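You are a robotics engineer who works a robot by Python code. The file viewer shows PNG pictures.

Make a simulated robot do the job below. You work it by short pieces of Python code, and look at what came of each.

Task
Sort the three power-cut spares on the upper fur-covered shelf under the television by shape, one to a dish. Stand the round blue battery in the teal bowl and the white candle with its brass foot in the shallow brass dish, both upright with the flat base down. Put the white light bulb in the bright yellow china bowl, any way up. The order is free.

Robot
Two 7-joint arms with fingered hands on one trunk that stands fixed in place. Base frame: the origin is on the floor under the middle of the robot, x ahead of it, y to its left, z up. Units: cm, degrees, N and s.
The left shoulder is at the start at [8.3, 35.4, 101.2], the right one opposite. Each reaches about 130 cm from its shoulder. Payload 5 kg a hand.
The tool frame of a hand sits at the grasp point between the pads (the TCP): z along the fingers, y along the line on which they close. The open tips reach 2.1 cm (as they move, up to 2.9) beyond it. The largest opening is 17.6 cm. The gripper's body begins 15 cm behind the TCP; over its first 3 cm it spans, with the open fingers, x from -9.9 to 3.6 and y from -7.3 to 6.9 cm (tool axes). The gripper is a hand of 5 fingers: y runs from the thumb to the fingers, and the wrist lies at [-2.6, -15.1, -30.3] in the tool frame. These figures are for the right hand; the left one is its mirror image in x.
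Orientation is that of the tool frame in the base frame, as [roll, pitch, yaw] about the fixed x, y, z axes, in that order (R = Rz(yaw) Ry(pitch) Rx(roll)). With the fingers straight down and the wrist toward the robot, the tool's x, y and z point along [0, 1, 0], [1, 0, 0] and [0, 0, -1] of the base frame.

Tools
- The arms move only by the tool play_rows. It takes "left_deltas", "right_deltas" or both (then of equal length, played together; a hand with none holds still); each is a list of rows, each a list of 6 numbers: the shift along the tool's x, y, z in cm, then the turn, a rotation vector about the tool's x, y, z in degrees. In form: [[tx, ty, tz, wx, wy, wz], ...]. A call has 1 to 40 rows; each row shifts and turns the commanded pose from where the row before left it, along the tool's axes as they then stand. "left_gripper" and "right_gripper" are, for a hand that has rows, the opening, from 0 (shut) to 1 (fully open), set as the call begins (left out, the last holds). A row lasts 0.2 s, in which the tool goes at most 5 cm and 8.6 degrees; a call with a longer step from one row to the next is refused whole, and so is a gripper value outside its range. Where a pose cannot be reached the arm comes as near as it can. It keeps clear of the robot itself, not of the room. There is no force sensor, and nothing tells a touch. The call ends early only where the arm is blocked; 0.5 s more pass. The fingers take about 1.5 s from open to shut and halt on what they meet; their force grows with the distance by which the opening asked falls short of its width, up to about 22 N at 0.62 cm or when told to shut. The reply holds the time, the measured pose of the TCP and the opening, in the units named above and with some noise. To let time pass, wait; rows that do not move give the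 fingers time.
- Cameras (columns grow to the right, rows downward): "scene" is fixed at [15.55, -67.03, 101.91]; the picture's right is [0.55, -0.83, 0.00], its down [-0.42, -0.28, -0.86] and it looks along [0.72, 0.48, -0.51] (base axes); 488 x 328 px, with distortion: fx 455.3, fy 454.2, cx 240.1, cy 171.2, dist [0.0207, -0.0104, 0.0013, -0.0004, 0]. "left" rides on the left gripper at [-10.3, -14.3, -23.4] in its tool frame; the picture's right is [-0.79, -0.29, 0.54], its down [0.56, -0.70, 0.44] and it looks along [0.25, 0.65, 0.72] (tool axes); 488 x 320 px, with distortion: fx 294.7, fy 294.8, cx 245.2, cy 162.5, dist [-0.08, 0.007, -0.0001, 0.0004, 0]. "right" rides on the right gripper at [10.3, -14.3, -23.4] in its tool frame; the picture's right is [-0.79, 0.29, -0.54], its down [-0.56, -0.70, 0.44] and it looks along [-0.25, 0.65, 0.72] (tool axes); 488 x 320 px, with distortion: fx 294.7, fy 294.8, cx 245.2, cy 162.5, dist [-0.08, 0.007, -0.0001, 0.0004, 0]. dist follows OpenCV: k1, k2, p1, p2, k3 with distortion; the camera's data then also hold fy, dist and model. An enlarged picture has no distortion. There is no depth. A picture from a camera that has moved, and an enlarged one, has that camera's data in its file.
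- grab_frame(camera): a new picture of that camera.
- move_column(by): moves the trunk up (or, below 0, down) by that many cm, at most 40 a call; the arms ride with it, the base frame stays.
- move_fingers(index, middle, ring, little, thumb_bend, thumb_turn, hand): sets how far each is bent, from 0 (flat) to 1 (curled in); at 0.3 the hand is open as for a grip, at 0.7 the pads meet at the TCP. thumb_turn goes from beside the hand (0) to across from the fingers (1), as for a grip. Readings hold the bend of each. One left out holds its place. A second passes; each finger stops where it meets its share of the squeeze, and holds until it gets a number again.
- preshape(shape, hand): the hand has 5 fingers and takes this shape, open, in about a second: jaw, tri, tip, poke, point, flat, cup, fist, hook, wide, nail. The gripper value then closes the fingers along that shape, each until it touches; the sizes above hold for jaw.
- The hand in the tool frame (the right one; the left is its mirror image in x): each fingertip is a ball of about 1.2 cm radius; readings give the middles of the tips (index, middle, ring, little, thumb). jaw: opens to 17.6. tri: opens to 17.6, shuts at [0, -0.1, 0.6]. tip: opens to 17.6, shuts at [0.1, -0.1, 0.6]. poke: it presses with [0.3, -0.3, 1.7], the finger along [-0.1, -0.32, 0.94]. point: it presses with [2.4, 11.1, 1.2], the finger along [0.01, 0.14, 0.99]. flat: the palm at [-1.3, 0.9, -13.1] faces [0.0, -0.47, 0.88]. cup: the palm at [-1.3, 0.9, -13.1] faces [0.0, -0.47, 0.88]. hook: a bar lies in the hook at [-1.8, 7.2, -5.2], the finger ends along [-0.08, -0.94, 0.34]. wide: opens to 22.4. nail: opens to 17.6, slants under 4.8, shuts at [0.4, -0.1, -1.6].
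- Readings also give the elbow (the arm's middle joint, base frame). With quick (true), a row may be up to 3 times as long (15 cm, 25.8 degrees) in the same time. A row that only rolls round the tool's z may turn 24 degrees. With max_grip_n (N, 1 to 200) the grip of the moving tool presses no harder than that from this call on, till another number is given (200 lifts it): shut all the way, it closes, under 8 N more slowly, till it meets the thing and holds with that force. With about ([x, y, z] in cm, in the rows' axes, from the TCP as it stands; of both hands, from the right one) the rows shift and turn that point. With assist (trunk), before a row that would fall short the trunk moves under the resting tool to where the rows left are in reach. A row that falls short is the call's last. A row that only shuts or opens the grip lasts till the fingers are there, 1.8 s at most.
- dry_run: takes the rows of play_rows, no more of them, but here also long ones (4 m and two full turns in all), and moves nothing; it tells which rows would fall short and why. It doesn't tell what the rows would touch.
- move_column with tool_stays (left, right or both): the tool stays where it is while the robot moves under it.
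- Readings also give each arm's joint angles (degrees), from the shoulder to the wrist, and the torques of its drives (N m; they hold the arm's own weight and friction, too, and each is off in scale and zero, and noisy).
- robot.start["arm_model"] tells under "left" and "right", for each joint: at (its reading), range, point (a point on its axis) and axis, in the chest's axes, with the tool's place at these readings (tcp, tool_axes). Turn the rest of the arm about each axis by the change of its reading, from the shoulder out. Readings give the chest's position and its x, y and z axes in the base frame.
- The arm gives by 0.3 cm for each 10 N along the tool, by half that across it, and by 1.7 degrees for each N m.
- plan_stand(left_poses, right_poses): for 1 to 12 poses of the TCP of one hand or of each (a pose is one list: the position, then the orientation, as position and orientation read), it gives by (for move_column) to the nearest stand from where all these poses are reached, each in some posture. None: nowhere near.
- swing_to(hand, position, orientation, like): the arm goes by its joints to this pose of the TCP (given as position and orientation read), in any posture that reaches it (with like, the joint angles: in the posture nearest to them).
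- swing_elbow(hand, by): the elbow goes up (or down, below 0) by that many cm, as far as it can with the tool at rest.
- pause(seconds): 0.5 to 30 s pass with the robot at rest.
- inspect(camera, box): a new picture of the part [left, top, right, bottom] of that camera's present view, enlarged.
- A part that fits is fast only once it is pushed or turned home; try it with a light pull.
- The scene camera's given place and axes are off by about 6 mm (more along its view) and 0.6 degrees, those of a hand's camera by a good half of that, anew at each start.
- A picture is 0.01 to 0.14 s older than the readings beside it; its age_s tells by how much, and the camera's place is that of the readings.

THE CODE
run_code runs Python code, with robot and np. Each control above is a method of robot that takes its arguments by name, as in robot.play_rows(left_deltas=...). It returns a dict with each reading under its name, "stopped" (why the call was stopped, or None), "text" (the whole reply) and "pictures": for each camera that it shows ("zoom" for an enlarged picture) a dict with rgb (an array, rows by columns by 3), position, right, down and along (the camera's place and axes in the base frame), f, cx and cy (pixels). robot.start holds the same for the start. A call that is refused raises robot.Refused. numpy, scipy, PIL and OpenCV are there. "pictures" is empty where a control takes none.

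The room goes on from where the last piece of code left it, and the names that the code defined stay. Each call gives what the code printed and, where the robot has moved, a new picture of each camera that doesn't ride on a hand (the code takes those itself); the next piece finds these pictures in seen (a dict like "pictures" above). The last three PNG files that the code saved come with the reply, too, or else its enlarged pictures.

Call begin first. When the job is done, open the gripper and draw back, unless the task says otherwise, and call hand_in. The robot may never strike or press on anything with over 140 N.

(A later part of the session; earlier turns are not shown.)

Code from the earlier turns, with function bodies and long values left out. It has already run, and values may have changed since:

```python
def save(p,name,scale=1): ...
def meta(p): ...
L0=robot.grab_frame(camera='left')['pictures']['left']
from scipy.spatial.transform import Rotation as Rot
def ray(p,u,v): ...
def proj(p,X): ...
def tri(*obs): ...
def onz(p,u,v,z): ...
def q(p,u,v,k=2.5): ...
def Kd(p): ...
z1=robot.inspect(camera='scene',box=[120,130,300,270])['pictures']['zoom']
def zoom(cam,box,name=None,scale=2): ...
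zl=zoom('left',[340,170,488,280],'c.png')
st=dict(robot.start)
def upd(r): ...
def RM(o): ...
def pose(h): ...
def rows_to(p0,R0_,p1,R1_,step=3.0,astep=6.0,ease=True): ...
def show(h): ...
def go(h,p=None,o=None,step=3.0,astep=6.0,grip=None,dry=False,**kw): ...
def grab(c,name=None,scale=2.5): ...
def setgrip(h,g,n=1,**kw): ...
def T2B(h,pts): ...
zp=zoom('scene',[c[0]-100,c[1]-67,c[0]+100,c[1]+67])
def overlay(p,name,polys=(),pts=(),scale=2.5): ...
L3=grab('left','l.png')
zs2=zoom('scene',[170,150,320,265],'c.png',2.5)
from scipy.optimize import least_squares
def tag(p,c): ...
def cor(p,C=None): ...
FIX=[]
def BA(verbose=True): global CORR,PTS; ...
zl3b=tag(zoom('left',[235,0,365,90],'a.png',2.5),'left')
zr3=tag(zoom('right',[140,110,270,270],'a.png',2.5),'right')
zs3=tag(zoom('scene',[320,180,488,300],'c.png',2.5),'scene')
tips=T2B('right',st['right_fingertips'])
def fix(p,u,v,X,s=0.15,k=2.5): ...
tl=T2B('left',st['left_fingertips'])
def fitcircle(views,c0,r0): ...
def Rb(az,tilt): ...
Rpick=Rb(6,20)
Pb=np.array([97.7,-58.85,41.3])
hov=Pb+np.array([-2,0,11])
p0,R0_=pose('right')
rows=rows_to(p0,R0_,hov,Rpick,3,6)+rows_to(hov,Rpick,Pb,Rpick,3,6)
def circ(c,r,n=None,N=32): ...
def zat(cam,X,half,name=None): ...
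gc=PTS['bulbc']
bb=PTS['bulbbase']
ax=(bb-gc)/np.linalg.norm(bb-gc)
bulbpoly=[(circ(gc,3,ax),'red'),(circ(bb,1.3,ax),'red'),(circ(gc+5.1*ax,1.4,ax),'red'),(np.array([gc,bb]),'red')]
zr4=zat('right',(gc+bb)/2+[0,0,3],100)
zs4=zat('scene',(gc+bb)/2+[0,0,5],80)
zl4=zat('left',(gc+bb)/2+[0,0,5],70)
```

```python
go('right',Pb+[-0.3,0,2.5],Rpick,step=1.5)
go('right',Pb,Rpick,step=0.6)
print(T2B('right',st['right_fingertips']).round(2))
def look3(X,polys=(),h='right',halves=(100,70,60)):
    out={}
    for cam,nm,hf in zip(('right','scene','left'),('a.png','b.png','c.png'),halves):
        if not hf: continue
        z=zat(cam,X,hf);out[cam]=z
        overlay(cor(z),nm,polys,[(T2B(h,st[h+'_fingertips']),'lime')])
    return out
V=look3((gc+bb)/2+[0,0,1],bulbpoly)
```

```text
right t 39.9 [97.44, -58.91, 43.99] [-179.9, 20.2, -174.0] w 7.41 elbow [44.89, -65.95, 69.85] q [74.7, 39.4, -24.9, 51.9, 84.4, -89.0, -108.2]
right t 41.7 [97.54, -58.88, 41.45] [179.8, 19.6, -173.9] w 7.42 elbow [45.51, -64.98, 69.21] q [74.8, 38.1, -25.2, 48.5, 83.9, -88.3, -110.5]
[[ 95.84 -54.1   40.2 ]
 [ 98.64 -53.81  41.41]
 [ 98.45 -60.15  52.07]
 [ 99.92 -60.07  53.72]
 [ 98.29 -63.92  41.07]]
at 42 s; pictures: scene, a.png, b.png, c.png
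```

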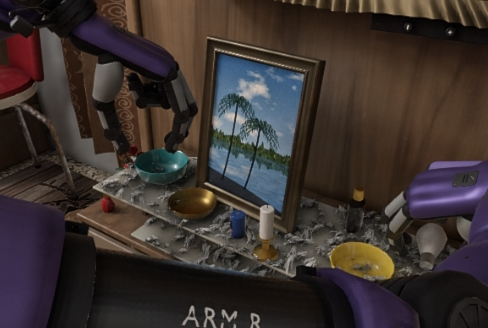

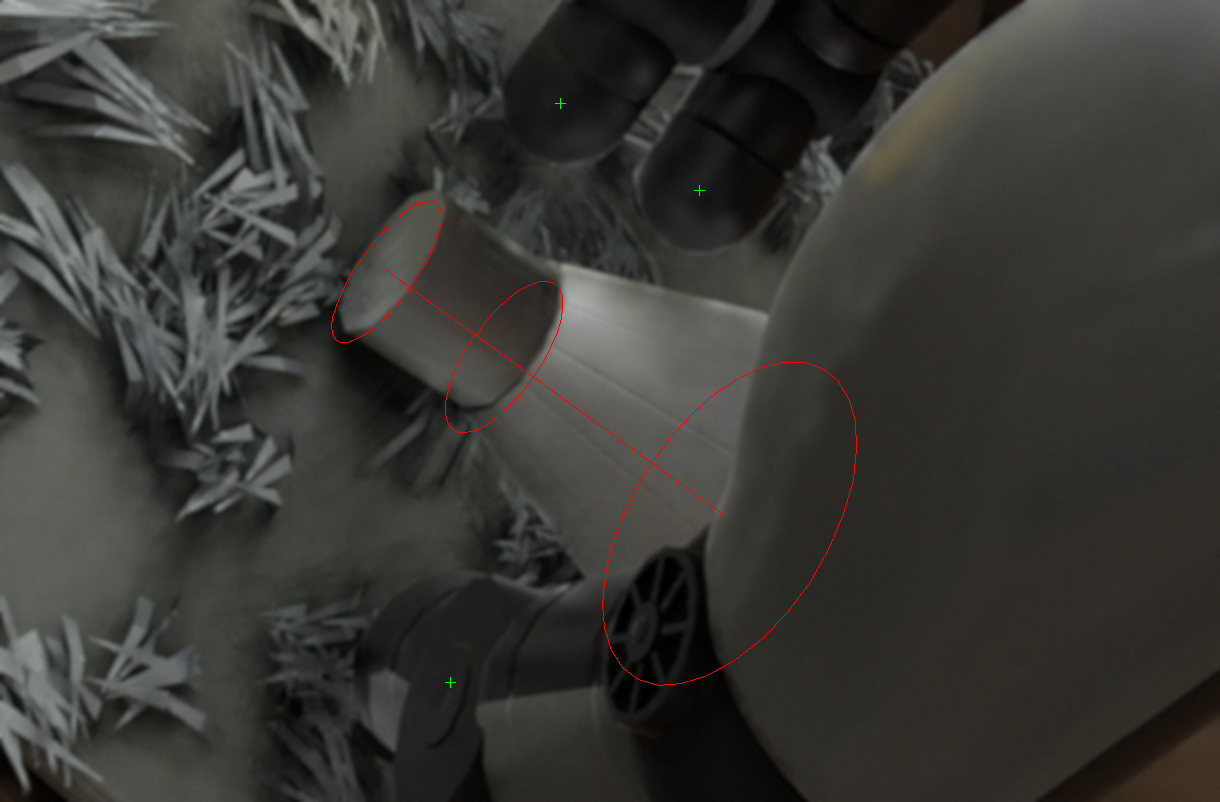

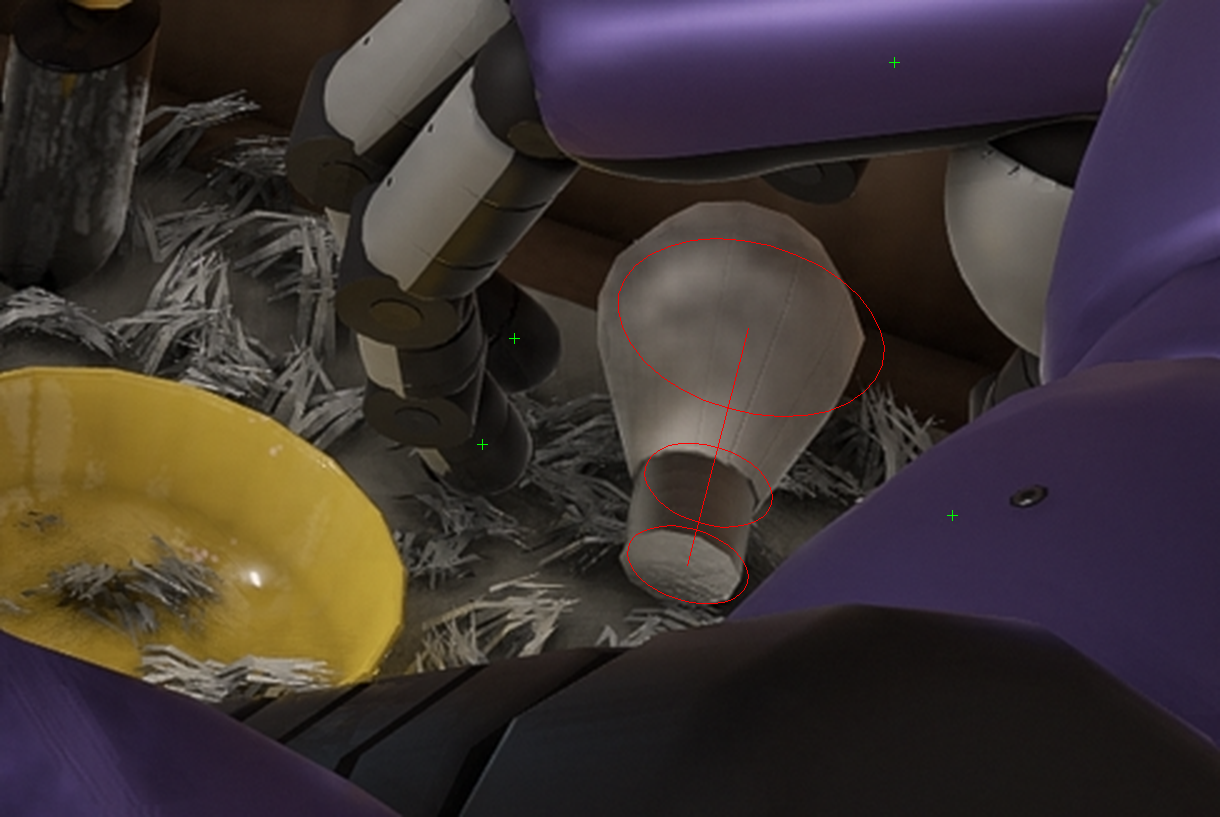

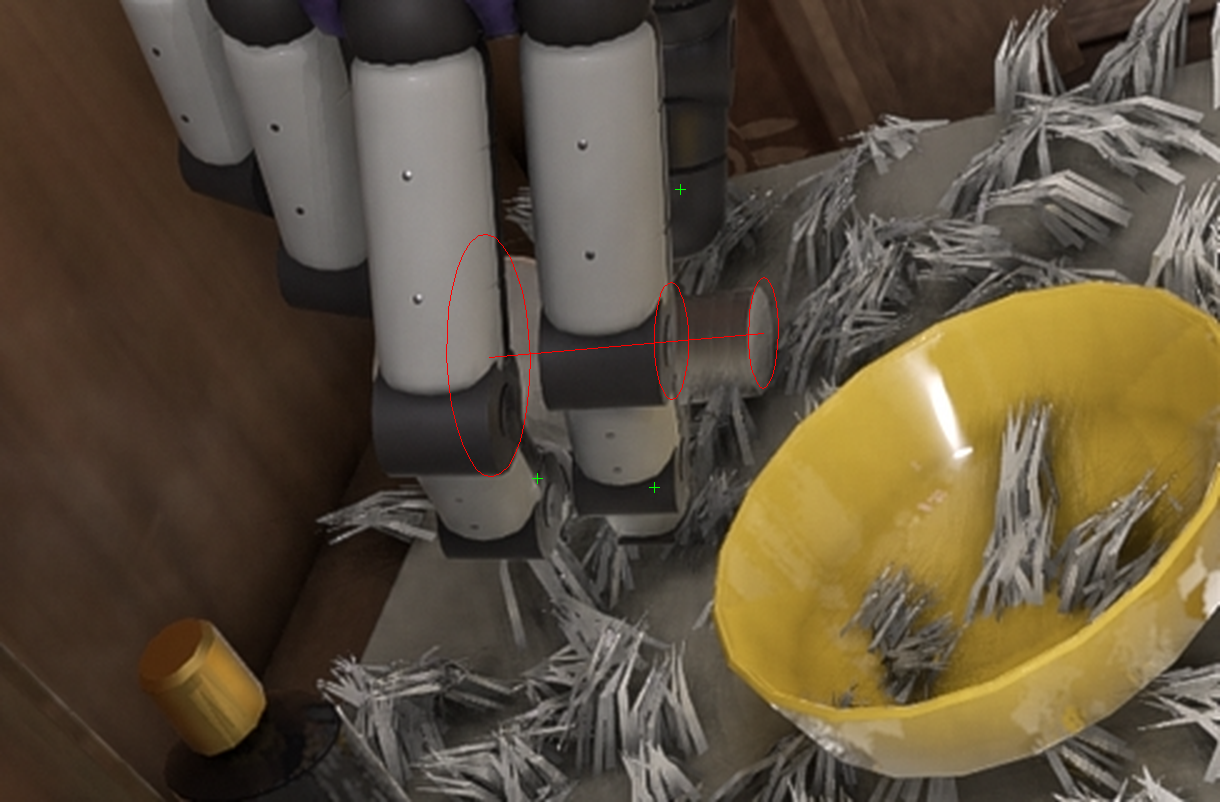

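```python
print(st['right_joint torques'])
upd(robot.pause(seconds=1.0));show('right');print(st['right_joint torques'],st['right_fingertips'])
V=look3((gc+bb)/2+[0,0,1],bulbpoly,halves=(100,70,0))
```

```text
[76.86, 18.94, 23.36, 10.59, 3.59, 1.37, 0.48]
right t 43.2 [97.56, -58.87, 41.49] [179.6, 19.6, -174.0] w 7.4 elbow [45.66, -65.17, 69.42] q [74.9, 38.1, -25.2, 48.4, 83.9, -88.4, -110.5]
[75.87, 18.32, 23.08, 11.57, 3.61, 1.25, 0.58] [[1.53, 4.93, 0.8], [-1.52, 4.92, 0.6], [-4.29, -1.33, -9.75], [-6.22, -1.4, -10.81], [-0.07, -5.09, 0.41]]
at 43 s; pictures: scene, a.png, b.png
```

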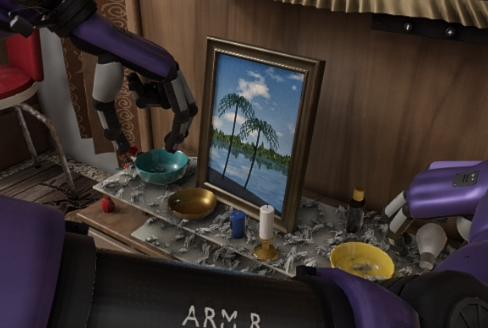

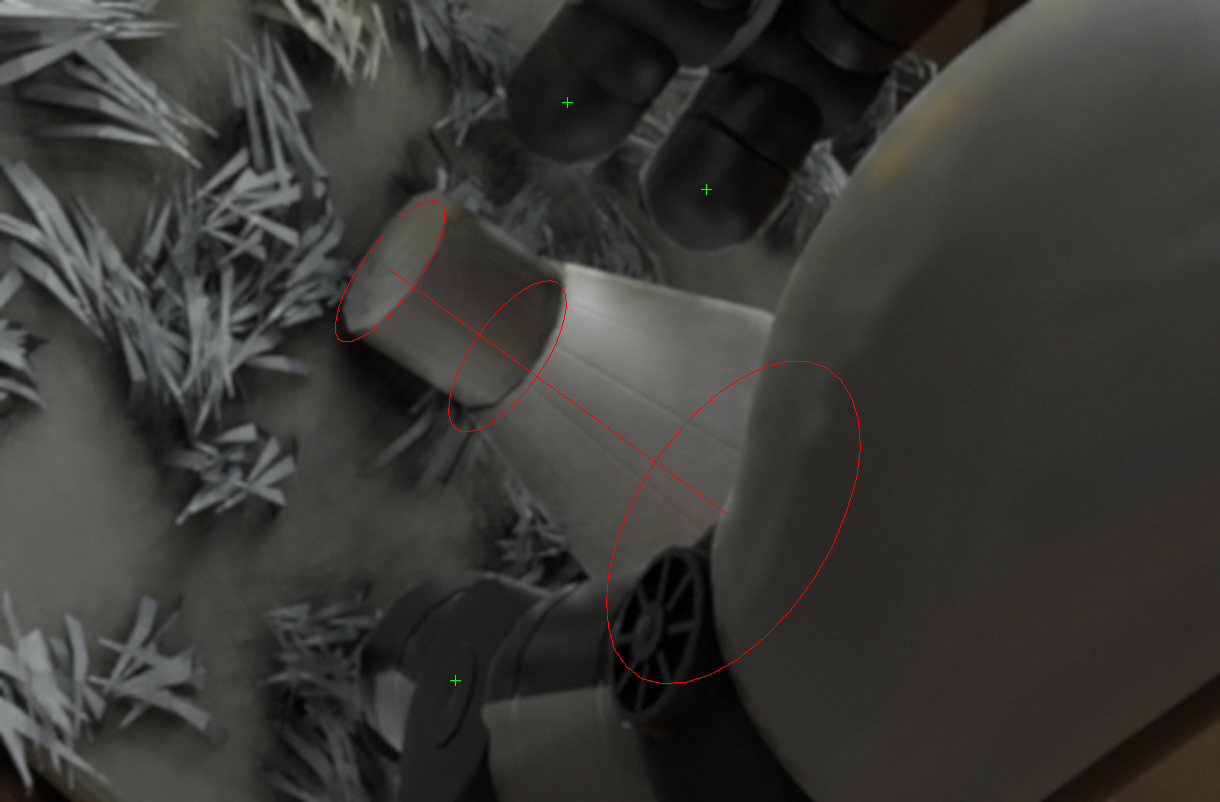

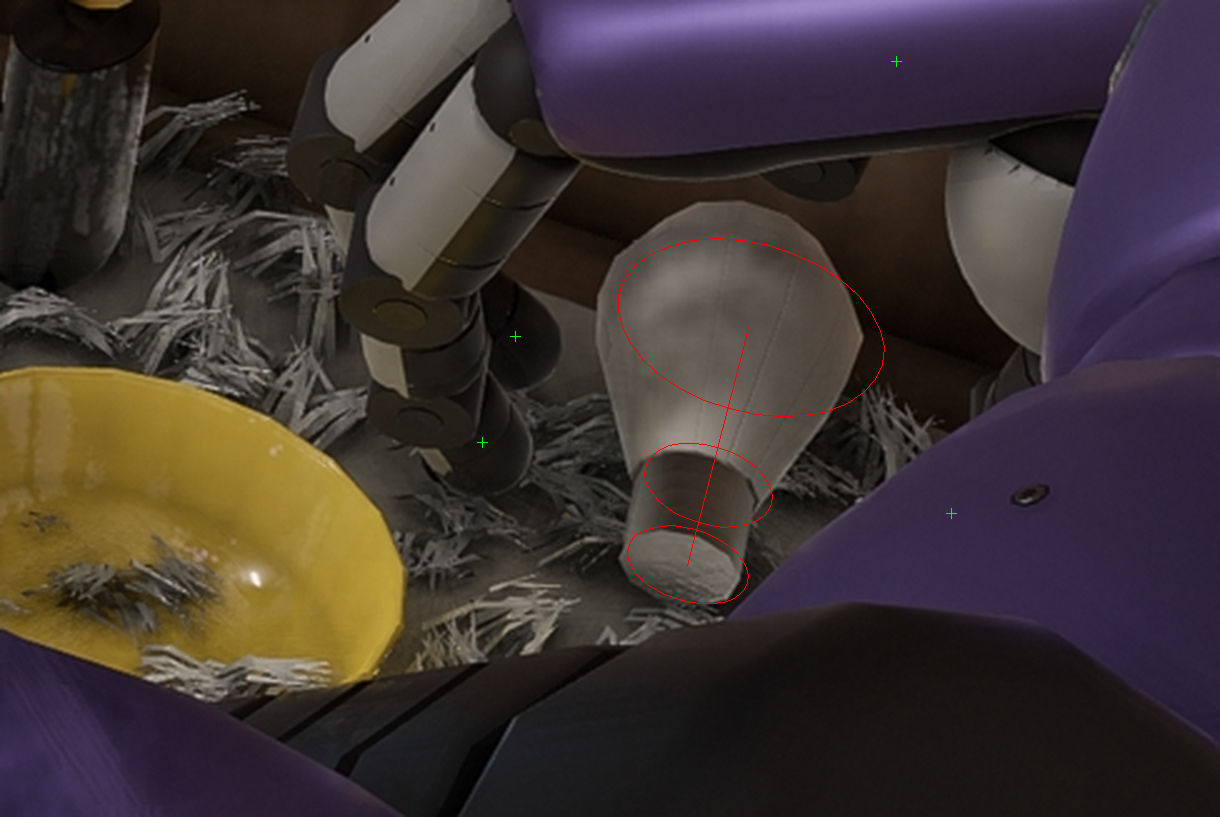

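```python
p,R=pose('right')
go('right',p+[0,0.3,0.03],None,step=0.5)
setgrip('right',0.0,n=1,max_grip_n=7)
upd(robot.pause(seconds=0.6));show('right');print(st['right_fingertips'])
V=look3((gc+bb)/2+[0,0,1],bulbpoly,halves=(100,70,60))
```

```text
right t 43.8 [97.49, -58.58, 41.4] [180.0, 19.5, -173.9] w 7.41 elbow [45.28, -65.07, 69.1] q [74.7, 38.1, -25.3, 48.9, 83.7, -88.3, -110.1]
right g 0.0 w 3.48 bend [0.63, 0.62, 0.95, 0.96, 0.61, 1.0] tips [[1.54, 2.58, 0.81], [-1.52, 3.12, 0.68], [-4.29, -1.33, -9.75], [-6.22, -1.4, -10.81], [0.0, -3.36, 0.56]]
right t 46.6 [97.6, -58.43, 41.5] [180.0, 19.6, -174.0] w 2.99 elbow [45.32, -64.9, 68.98] q [74.6, 38.0, -25.2, 49.2, 83.8, -88.1, -109.8]
[[1.47, 1.69, 0.81], [-1.52, 3.12, 0.68], [-4.29, -1.33, -9.75], [-6.22, -1.4, -10.81], [0.04, -3.55, 0.64]]
at 47 s; pictures: scene, a.png, b.png, c.png
```

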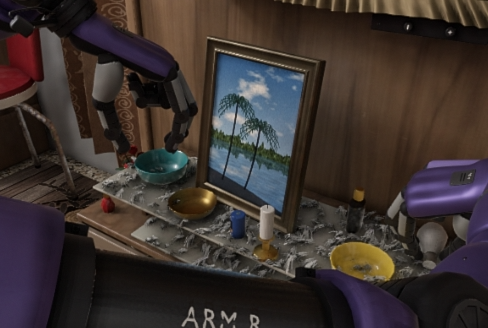

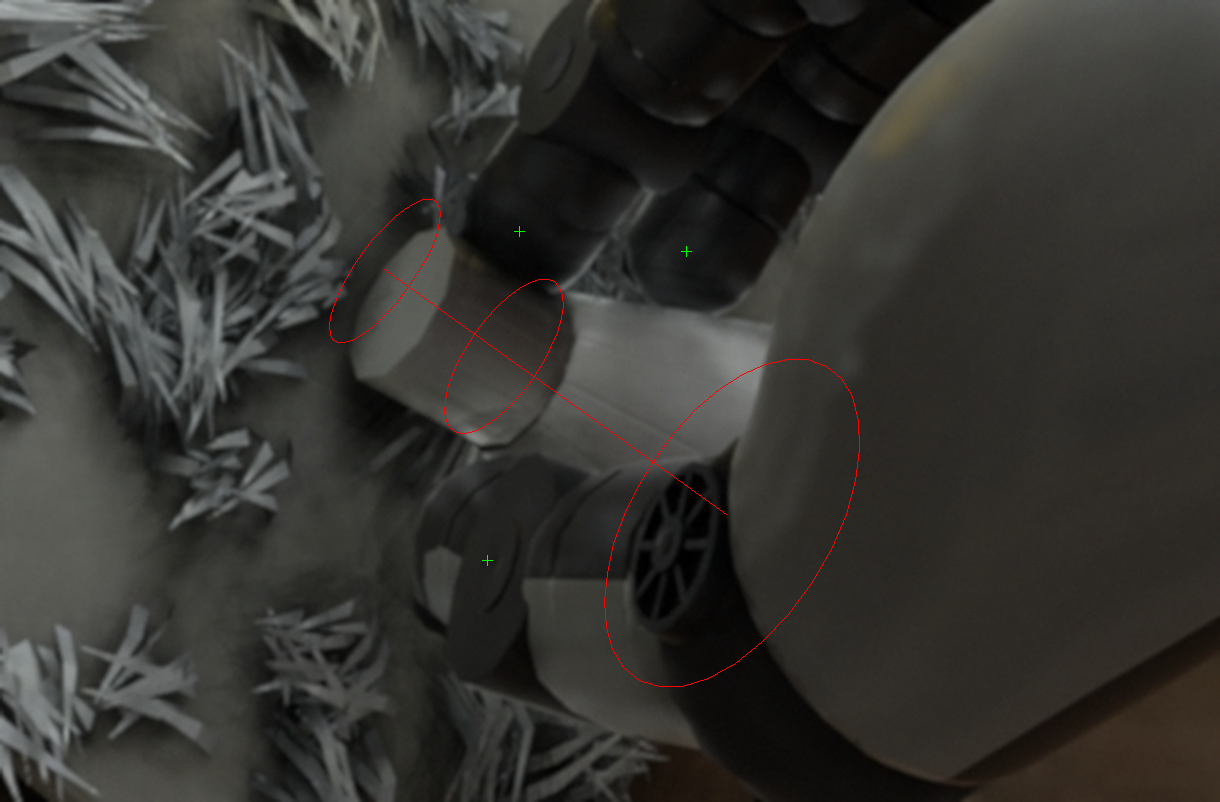

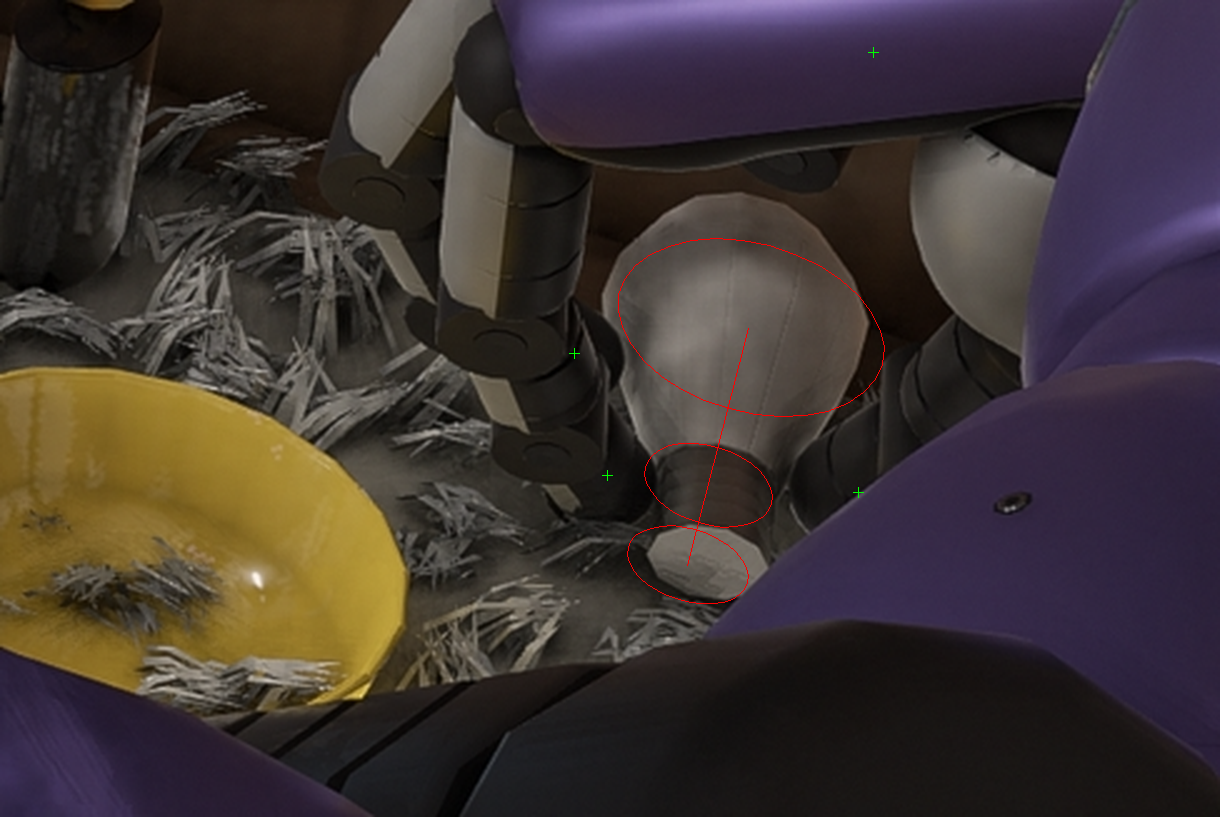

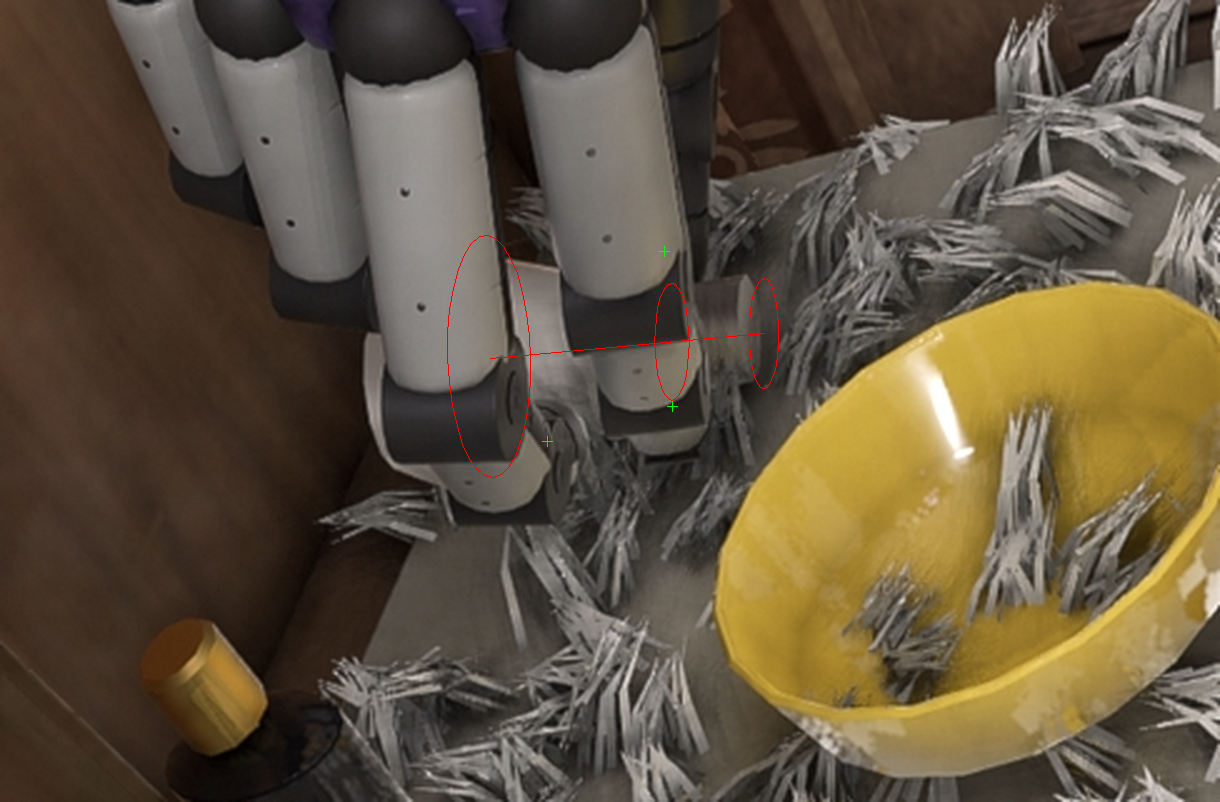

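```python
p,R=pose('right');Pg,Rg=p.copy(),R
go('right',p+[-0.3,0,3],None,step=0.7)
print(st['right_fingertips'])
V=look3((gc+bb)/2+[0,0,3],[(P+[-0.3,0,3],c) for P,c in bulbpoly],halves=(100,70,60))
```

```text
right t 48.7 [97.19, -58.54, 44.54] [-179.7, 19.8, -173.9] w 2.88 elbow [44.82, -66.37, 69.54] q [74.9, 39.9, -26.2, 52.9, 85.3, -88.9, -106.9]
[[1.63, 1.77, 0.7], [-1.49, 3.1, 0.75], [-4.33, -0.86, -11.14], [-6.4, -1.05, -12.14], [0.01, -3.3, 0.49]]
at 49 s; pictures: scene, a.png, b.png, c.png
```

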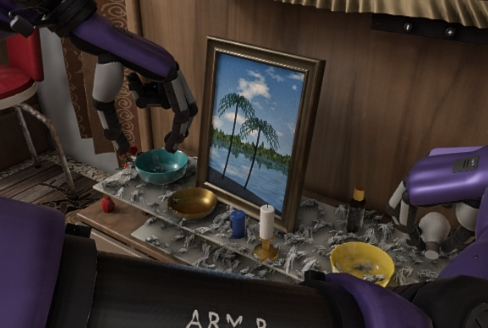

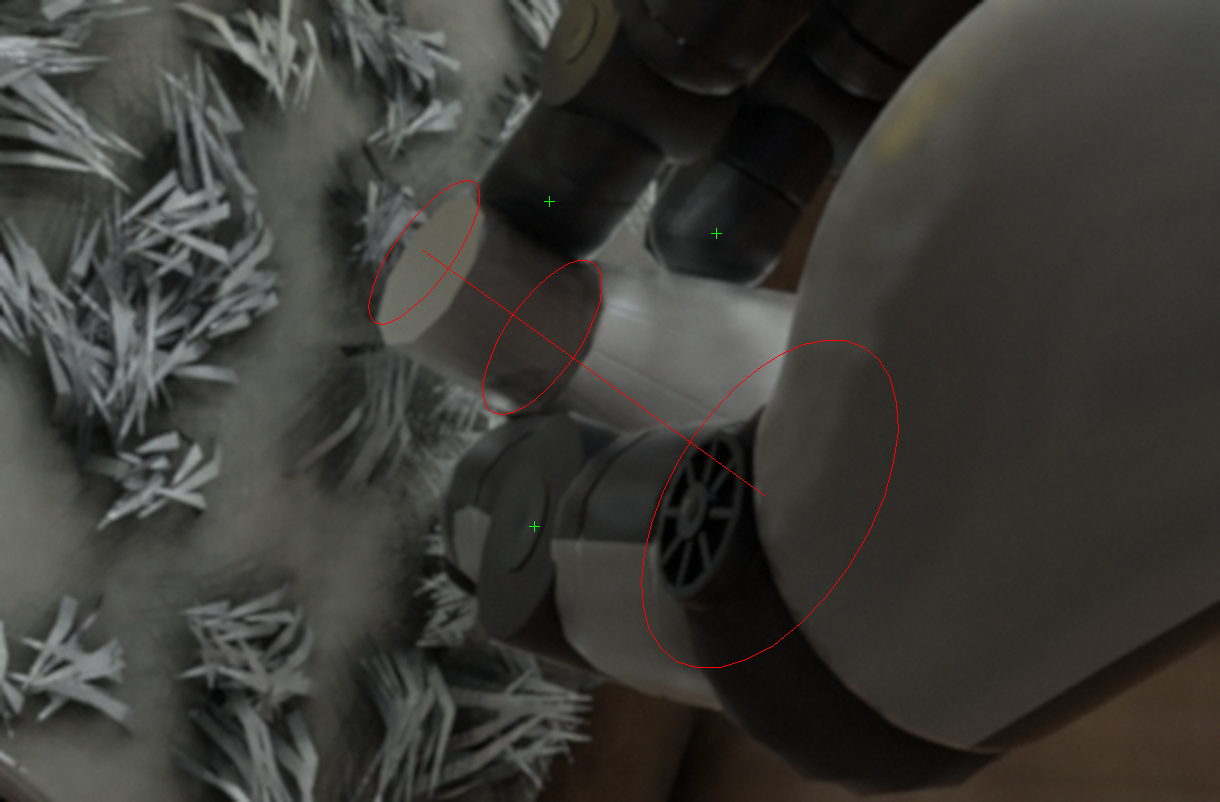

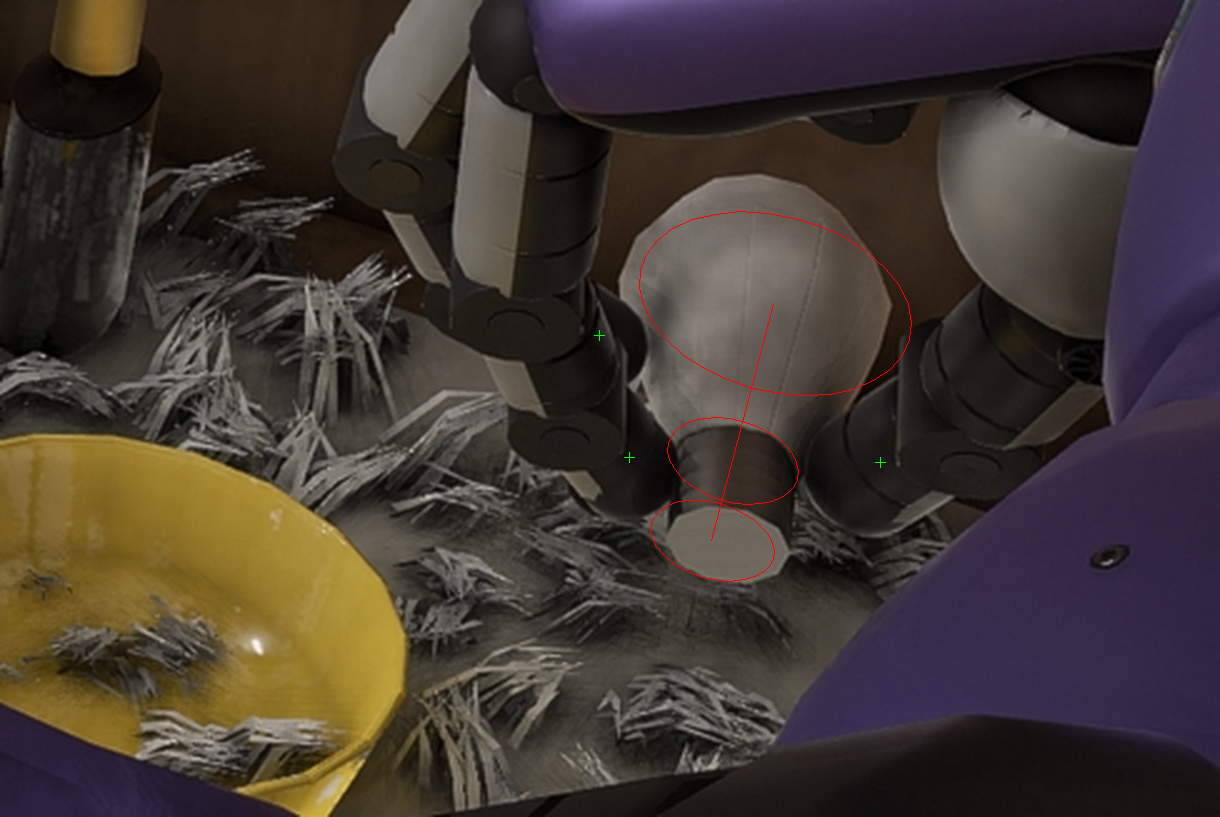

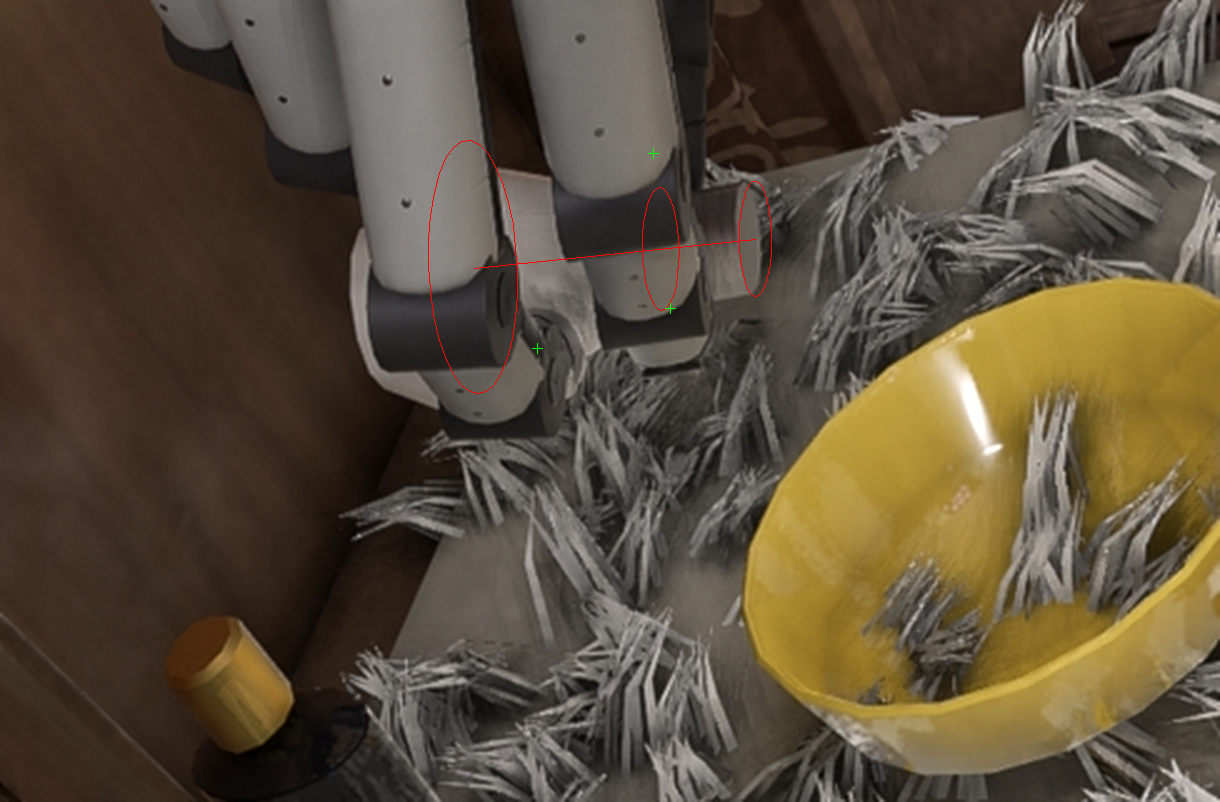

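```python
def ctri(*obs): return tri(*[(cor(p),u,v) for p,u,v in obs])
b1,e1=ctri(q(V['right'],428,270),q(V['scene'],728,544),q(V['left'],752,236));g1,e2=ctri(q(V['scene'],755,308),q(V['left'],470,288))
print(b1,e1,g1,e2,np.linalg.norm(b1-g1))
p,R=pose('right');b_t=R.inv().apply(b1-p);g_t=R.inv().apply(g1-p);print(b_t,g_t)
go('right',[94,-58,52],None,step=1.5)
YB=np.array([84.55,-49.07])
zy=zat('left',[*YB,41.5],40)
overlay(cor(zy),'a.png',[(circ([*YB,43.16],5.94),'red'),(circ([*YB,38.65],3.2),'cyan'),(circ([*YB,39.8],4.9),'lime'),(circ([*YB,41.4],5.65),'blue')])
save(zy,'b.png',2.5)
zy2=zat('right',[*YB,41.5],70,'c.png')
```

```text
[ 94.52 -59.44  42.89] [0.08, 0.08, 0.02] [101.75 -58.05  44.31] [0.04, 0.04] 7.498093090913186
[ 3.14682892 -0.60792049  0.62393946] [-4.2372051   0.01192873  1.76990131]
right t 50.9 [94.1, -57.98, 51.74] [-179.7, 19.8, -173.9] w 2.8 elbow [42.3, -69.22, 70.52] q [73.3, 44.1, -23.5, 64.6, 87.3, -92.6, -98.3]
at 51 s; pictures: scene, a.png, b.png, c.png
```

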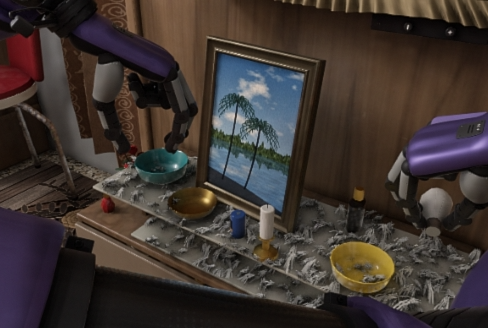

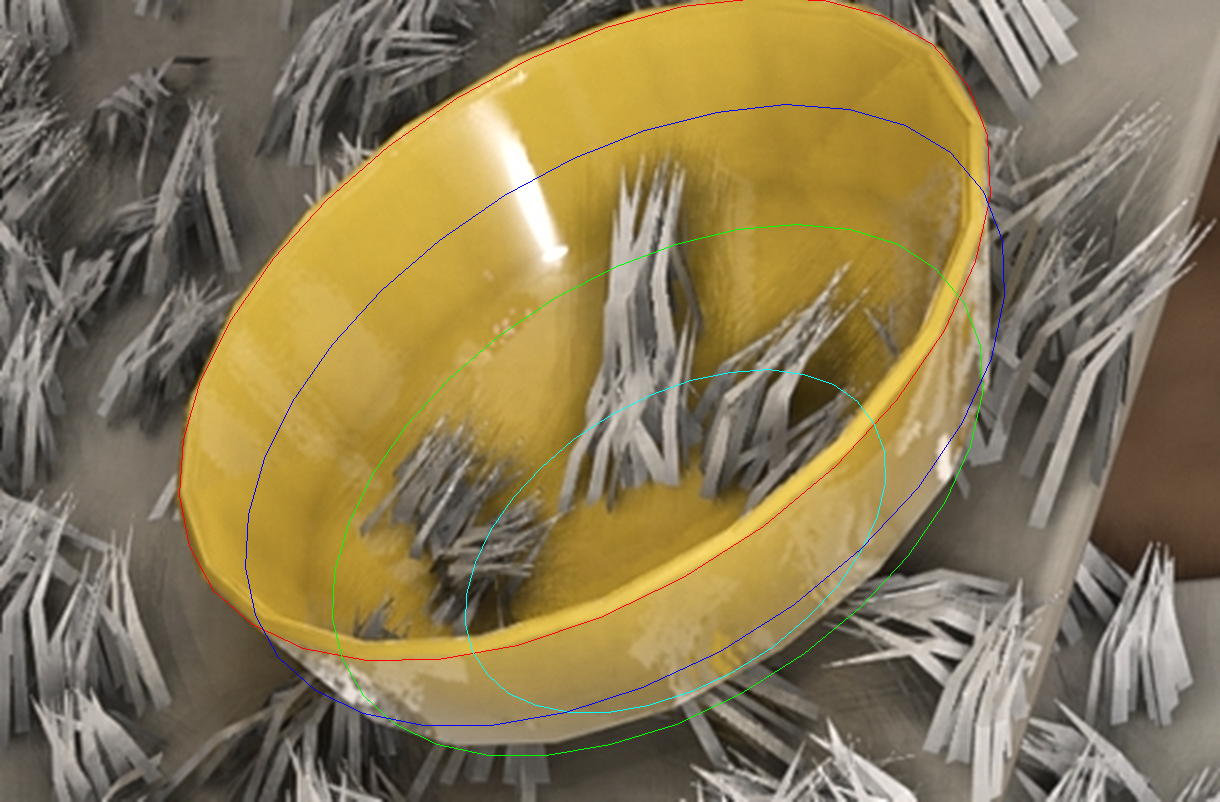

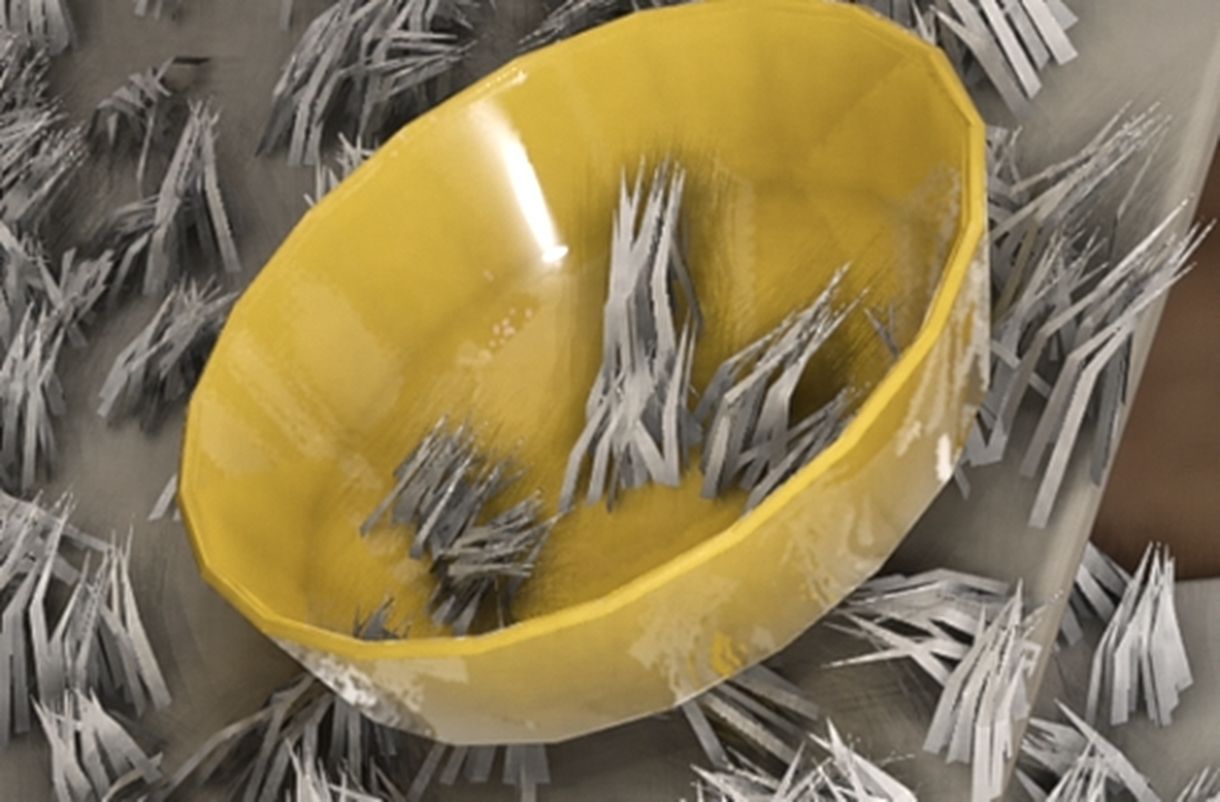

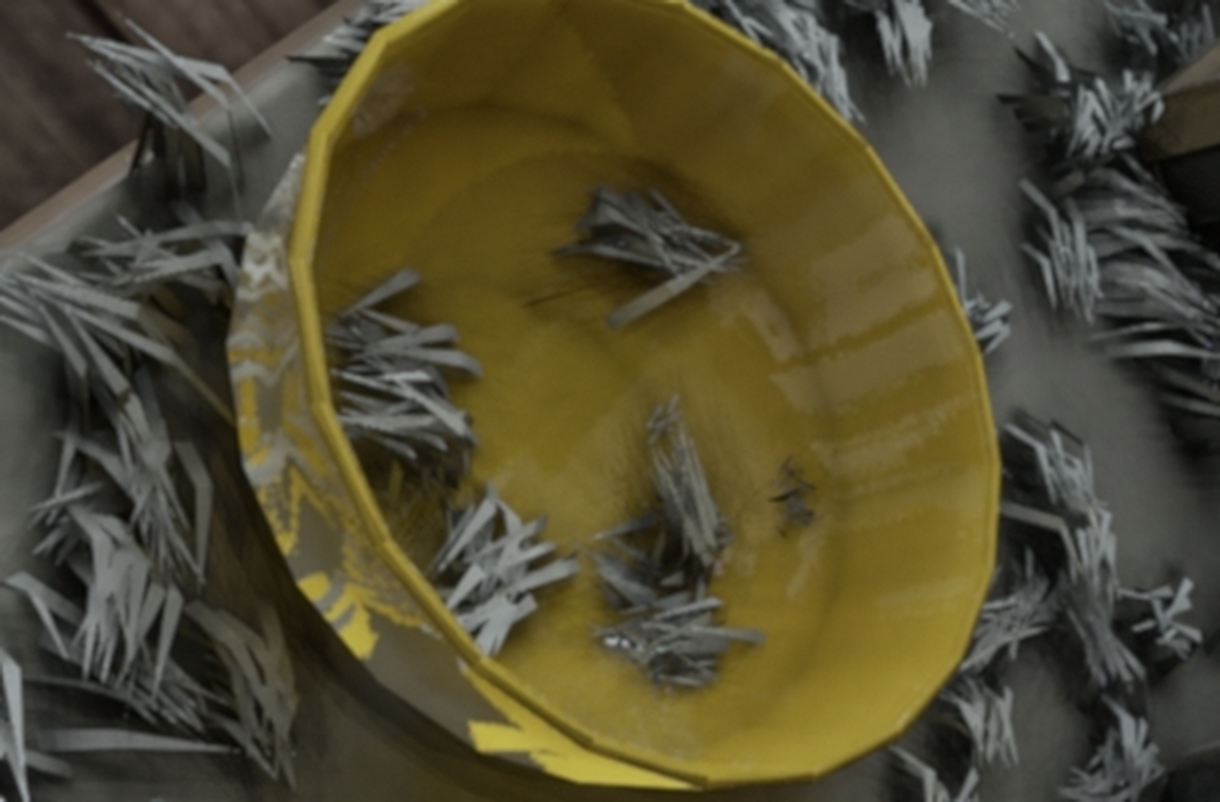

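```python
Rpl=Rb(-45,-15)
d=Rpl.apply(b_t-g_t);print('axis',d,'elev',np.degrees(np.arcsin(d[2]/np.linalg.norm(d))))
u=d[:2]/np.linalg.norm(d[:2])
G=np.array([*(YB-1.5*u),41.95]);Ppl=G-Rpl.apply(g_t);print(Ppl,'base',G+d)
for t in st['right_fingertips']:
    X=Ppl+Rpl.apply(t);print(X.round(2),'rad',np.linalg.norm(X[:2]-YB).round(2))
p0,R0_=pose('right')
rows=rows_to(p0,R0_,Ppl+[0,0,9],Rpl,3,6)+rows_to(Ppl+[0,0,9],Rpl,Ppl,Rpl,3,6)
r=robot.dry_run(right_deltas=rows);print(r['text'])
if 'every row' in r['text']:
    go('right',Ppl+[0,0,9],Rpl,step=1.2,astep=3)
    def bulbP():
        g,b=T2B('right',[g_t,b_t]);a=(b-g)/np.linalg.norm(b-g)
        return [(circ(g,3,a),'red'),(circ(b,1.3,a),'red'),(np.array([g,b]),'red'),(circ([*YB,43.16],5.94),'cyan')]
    print(st['right_fingertips'])
    V=look3([*YB,48],bulbP(),halves=(140,80,70))
```

```text
axis [-5.27196304  4.39536386  3.01804278] elev 23.735062335223827
[ 83.12352497 -47.46882683  44.75626276] base [ 80.43014731 -45.63517856  44.96804278]
[ 83.19 -45.22  44.45] rad 4.08
[ 86.19 -46.21  43.7 ] rad 3.3
[ 87.56 -53.19  54.54] rad 5.1
[ 89.01 -54.9   54.87] rad 7.34
[ 80.69 -49.71  44.29] rad 3.91
every row is in reach
right fingertips at the last pose, as now bent (base frame): [[83.1, -45.1, 44.5], [86.1, -46.2, 43.7], [87.5, -53.2, 54.6], [89.0, -54.9, 54.9], [80.7, -49.7, 44.3]]
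right t 56.2 [83.07, -47.54, 53.85] [179.8, -15.0, 135.3] w 2.89 elbow [35.6, -72.27, 67.08] q [61.6, 48.6, -19.9, 88.2, 85.5, -85.4, -22.8]
[[1.41, 1.64, 0.69], [-1.53, 2.96, 0.62], [-4.38, -0.75, -11.53], [-6.5, -1.06, -12.39], [0.15, -3.36, 0.47]]
at 56 s; pictures: scene, a.png, b.png, c.png
```

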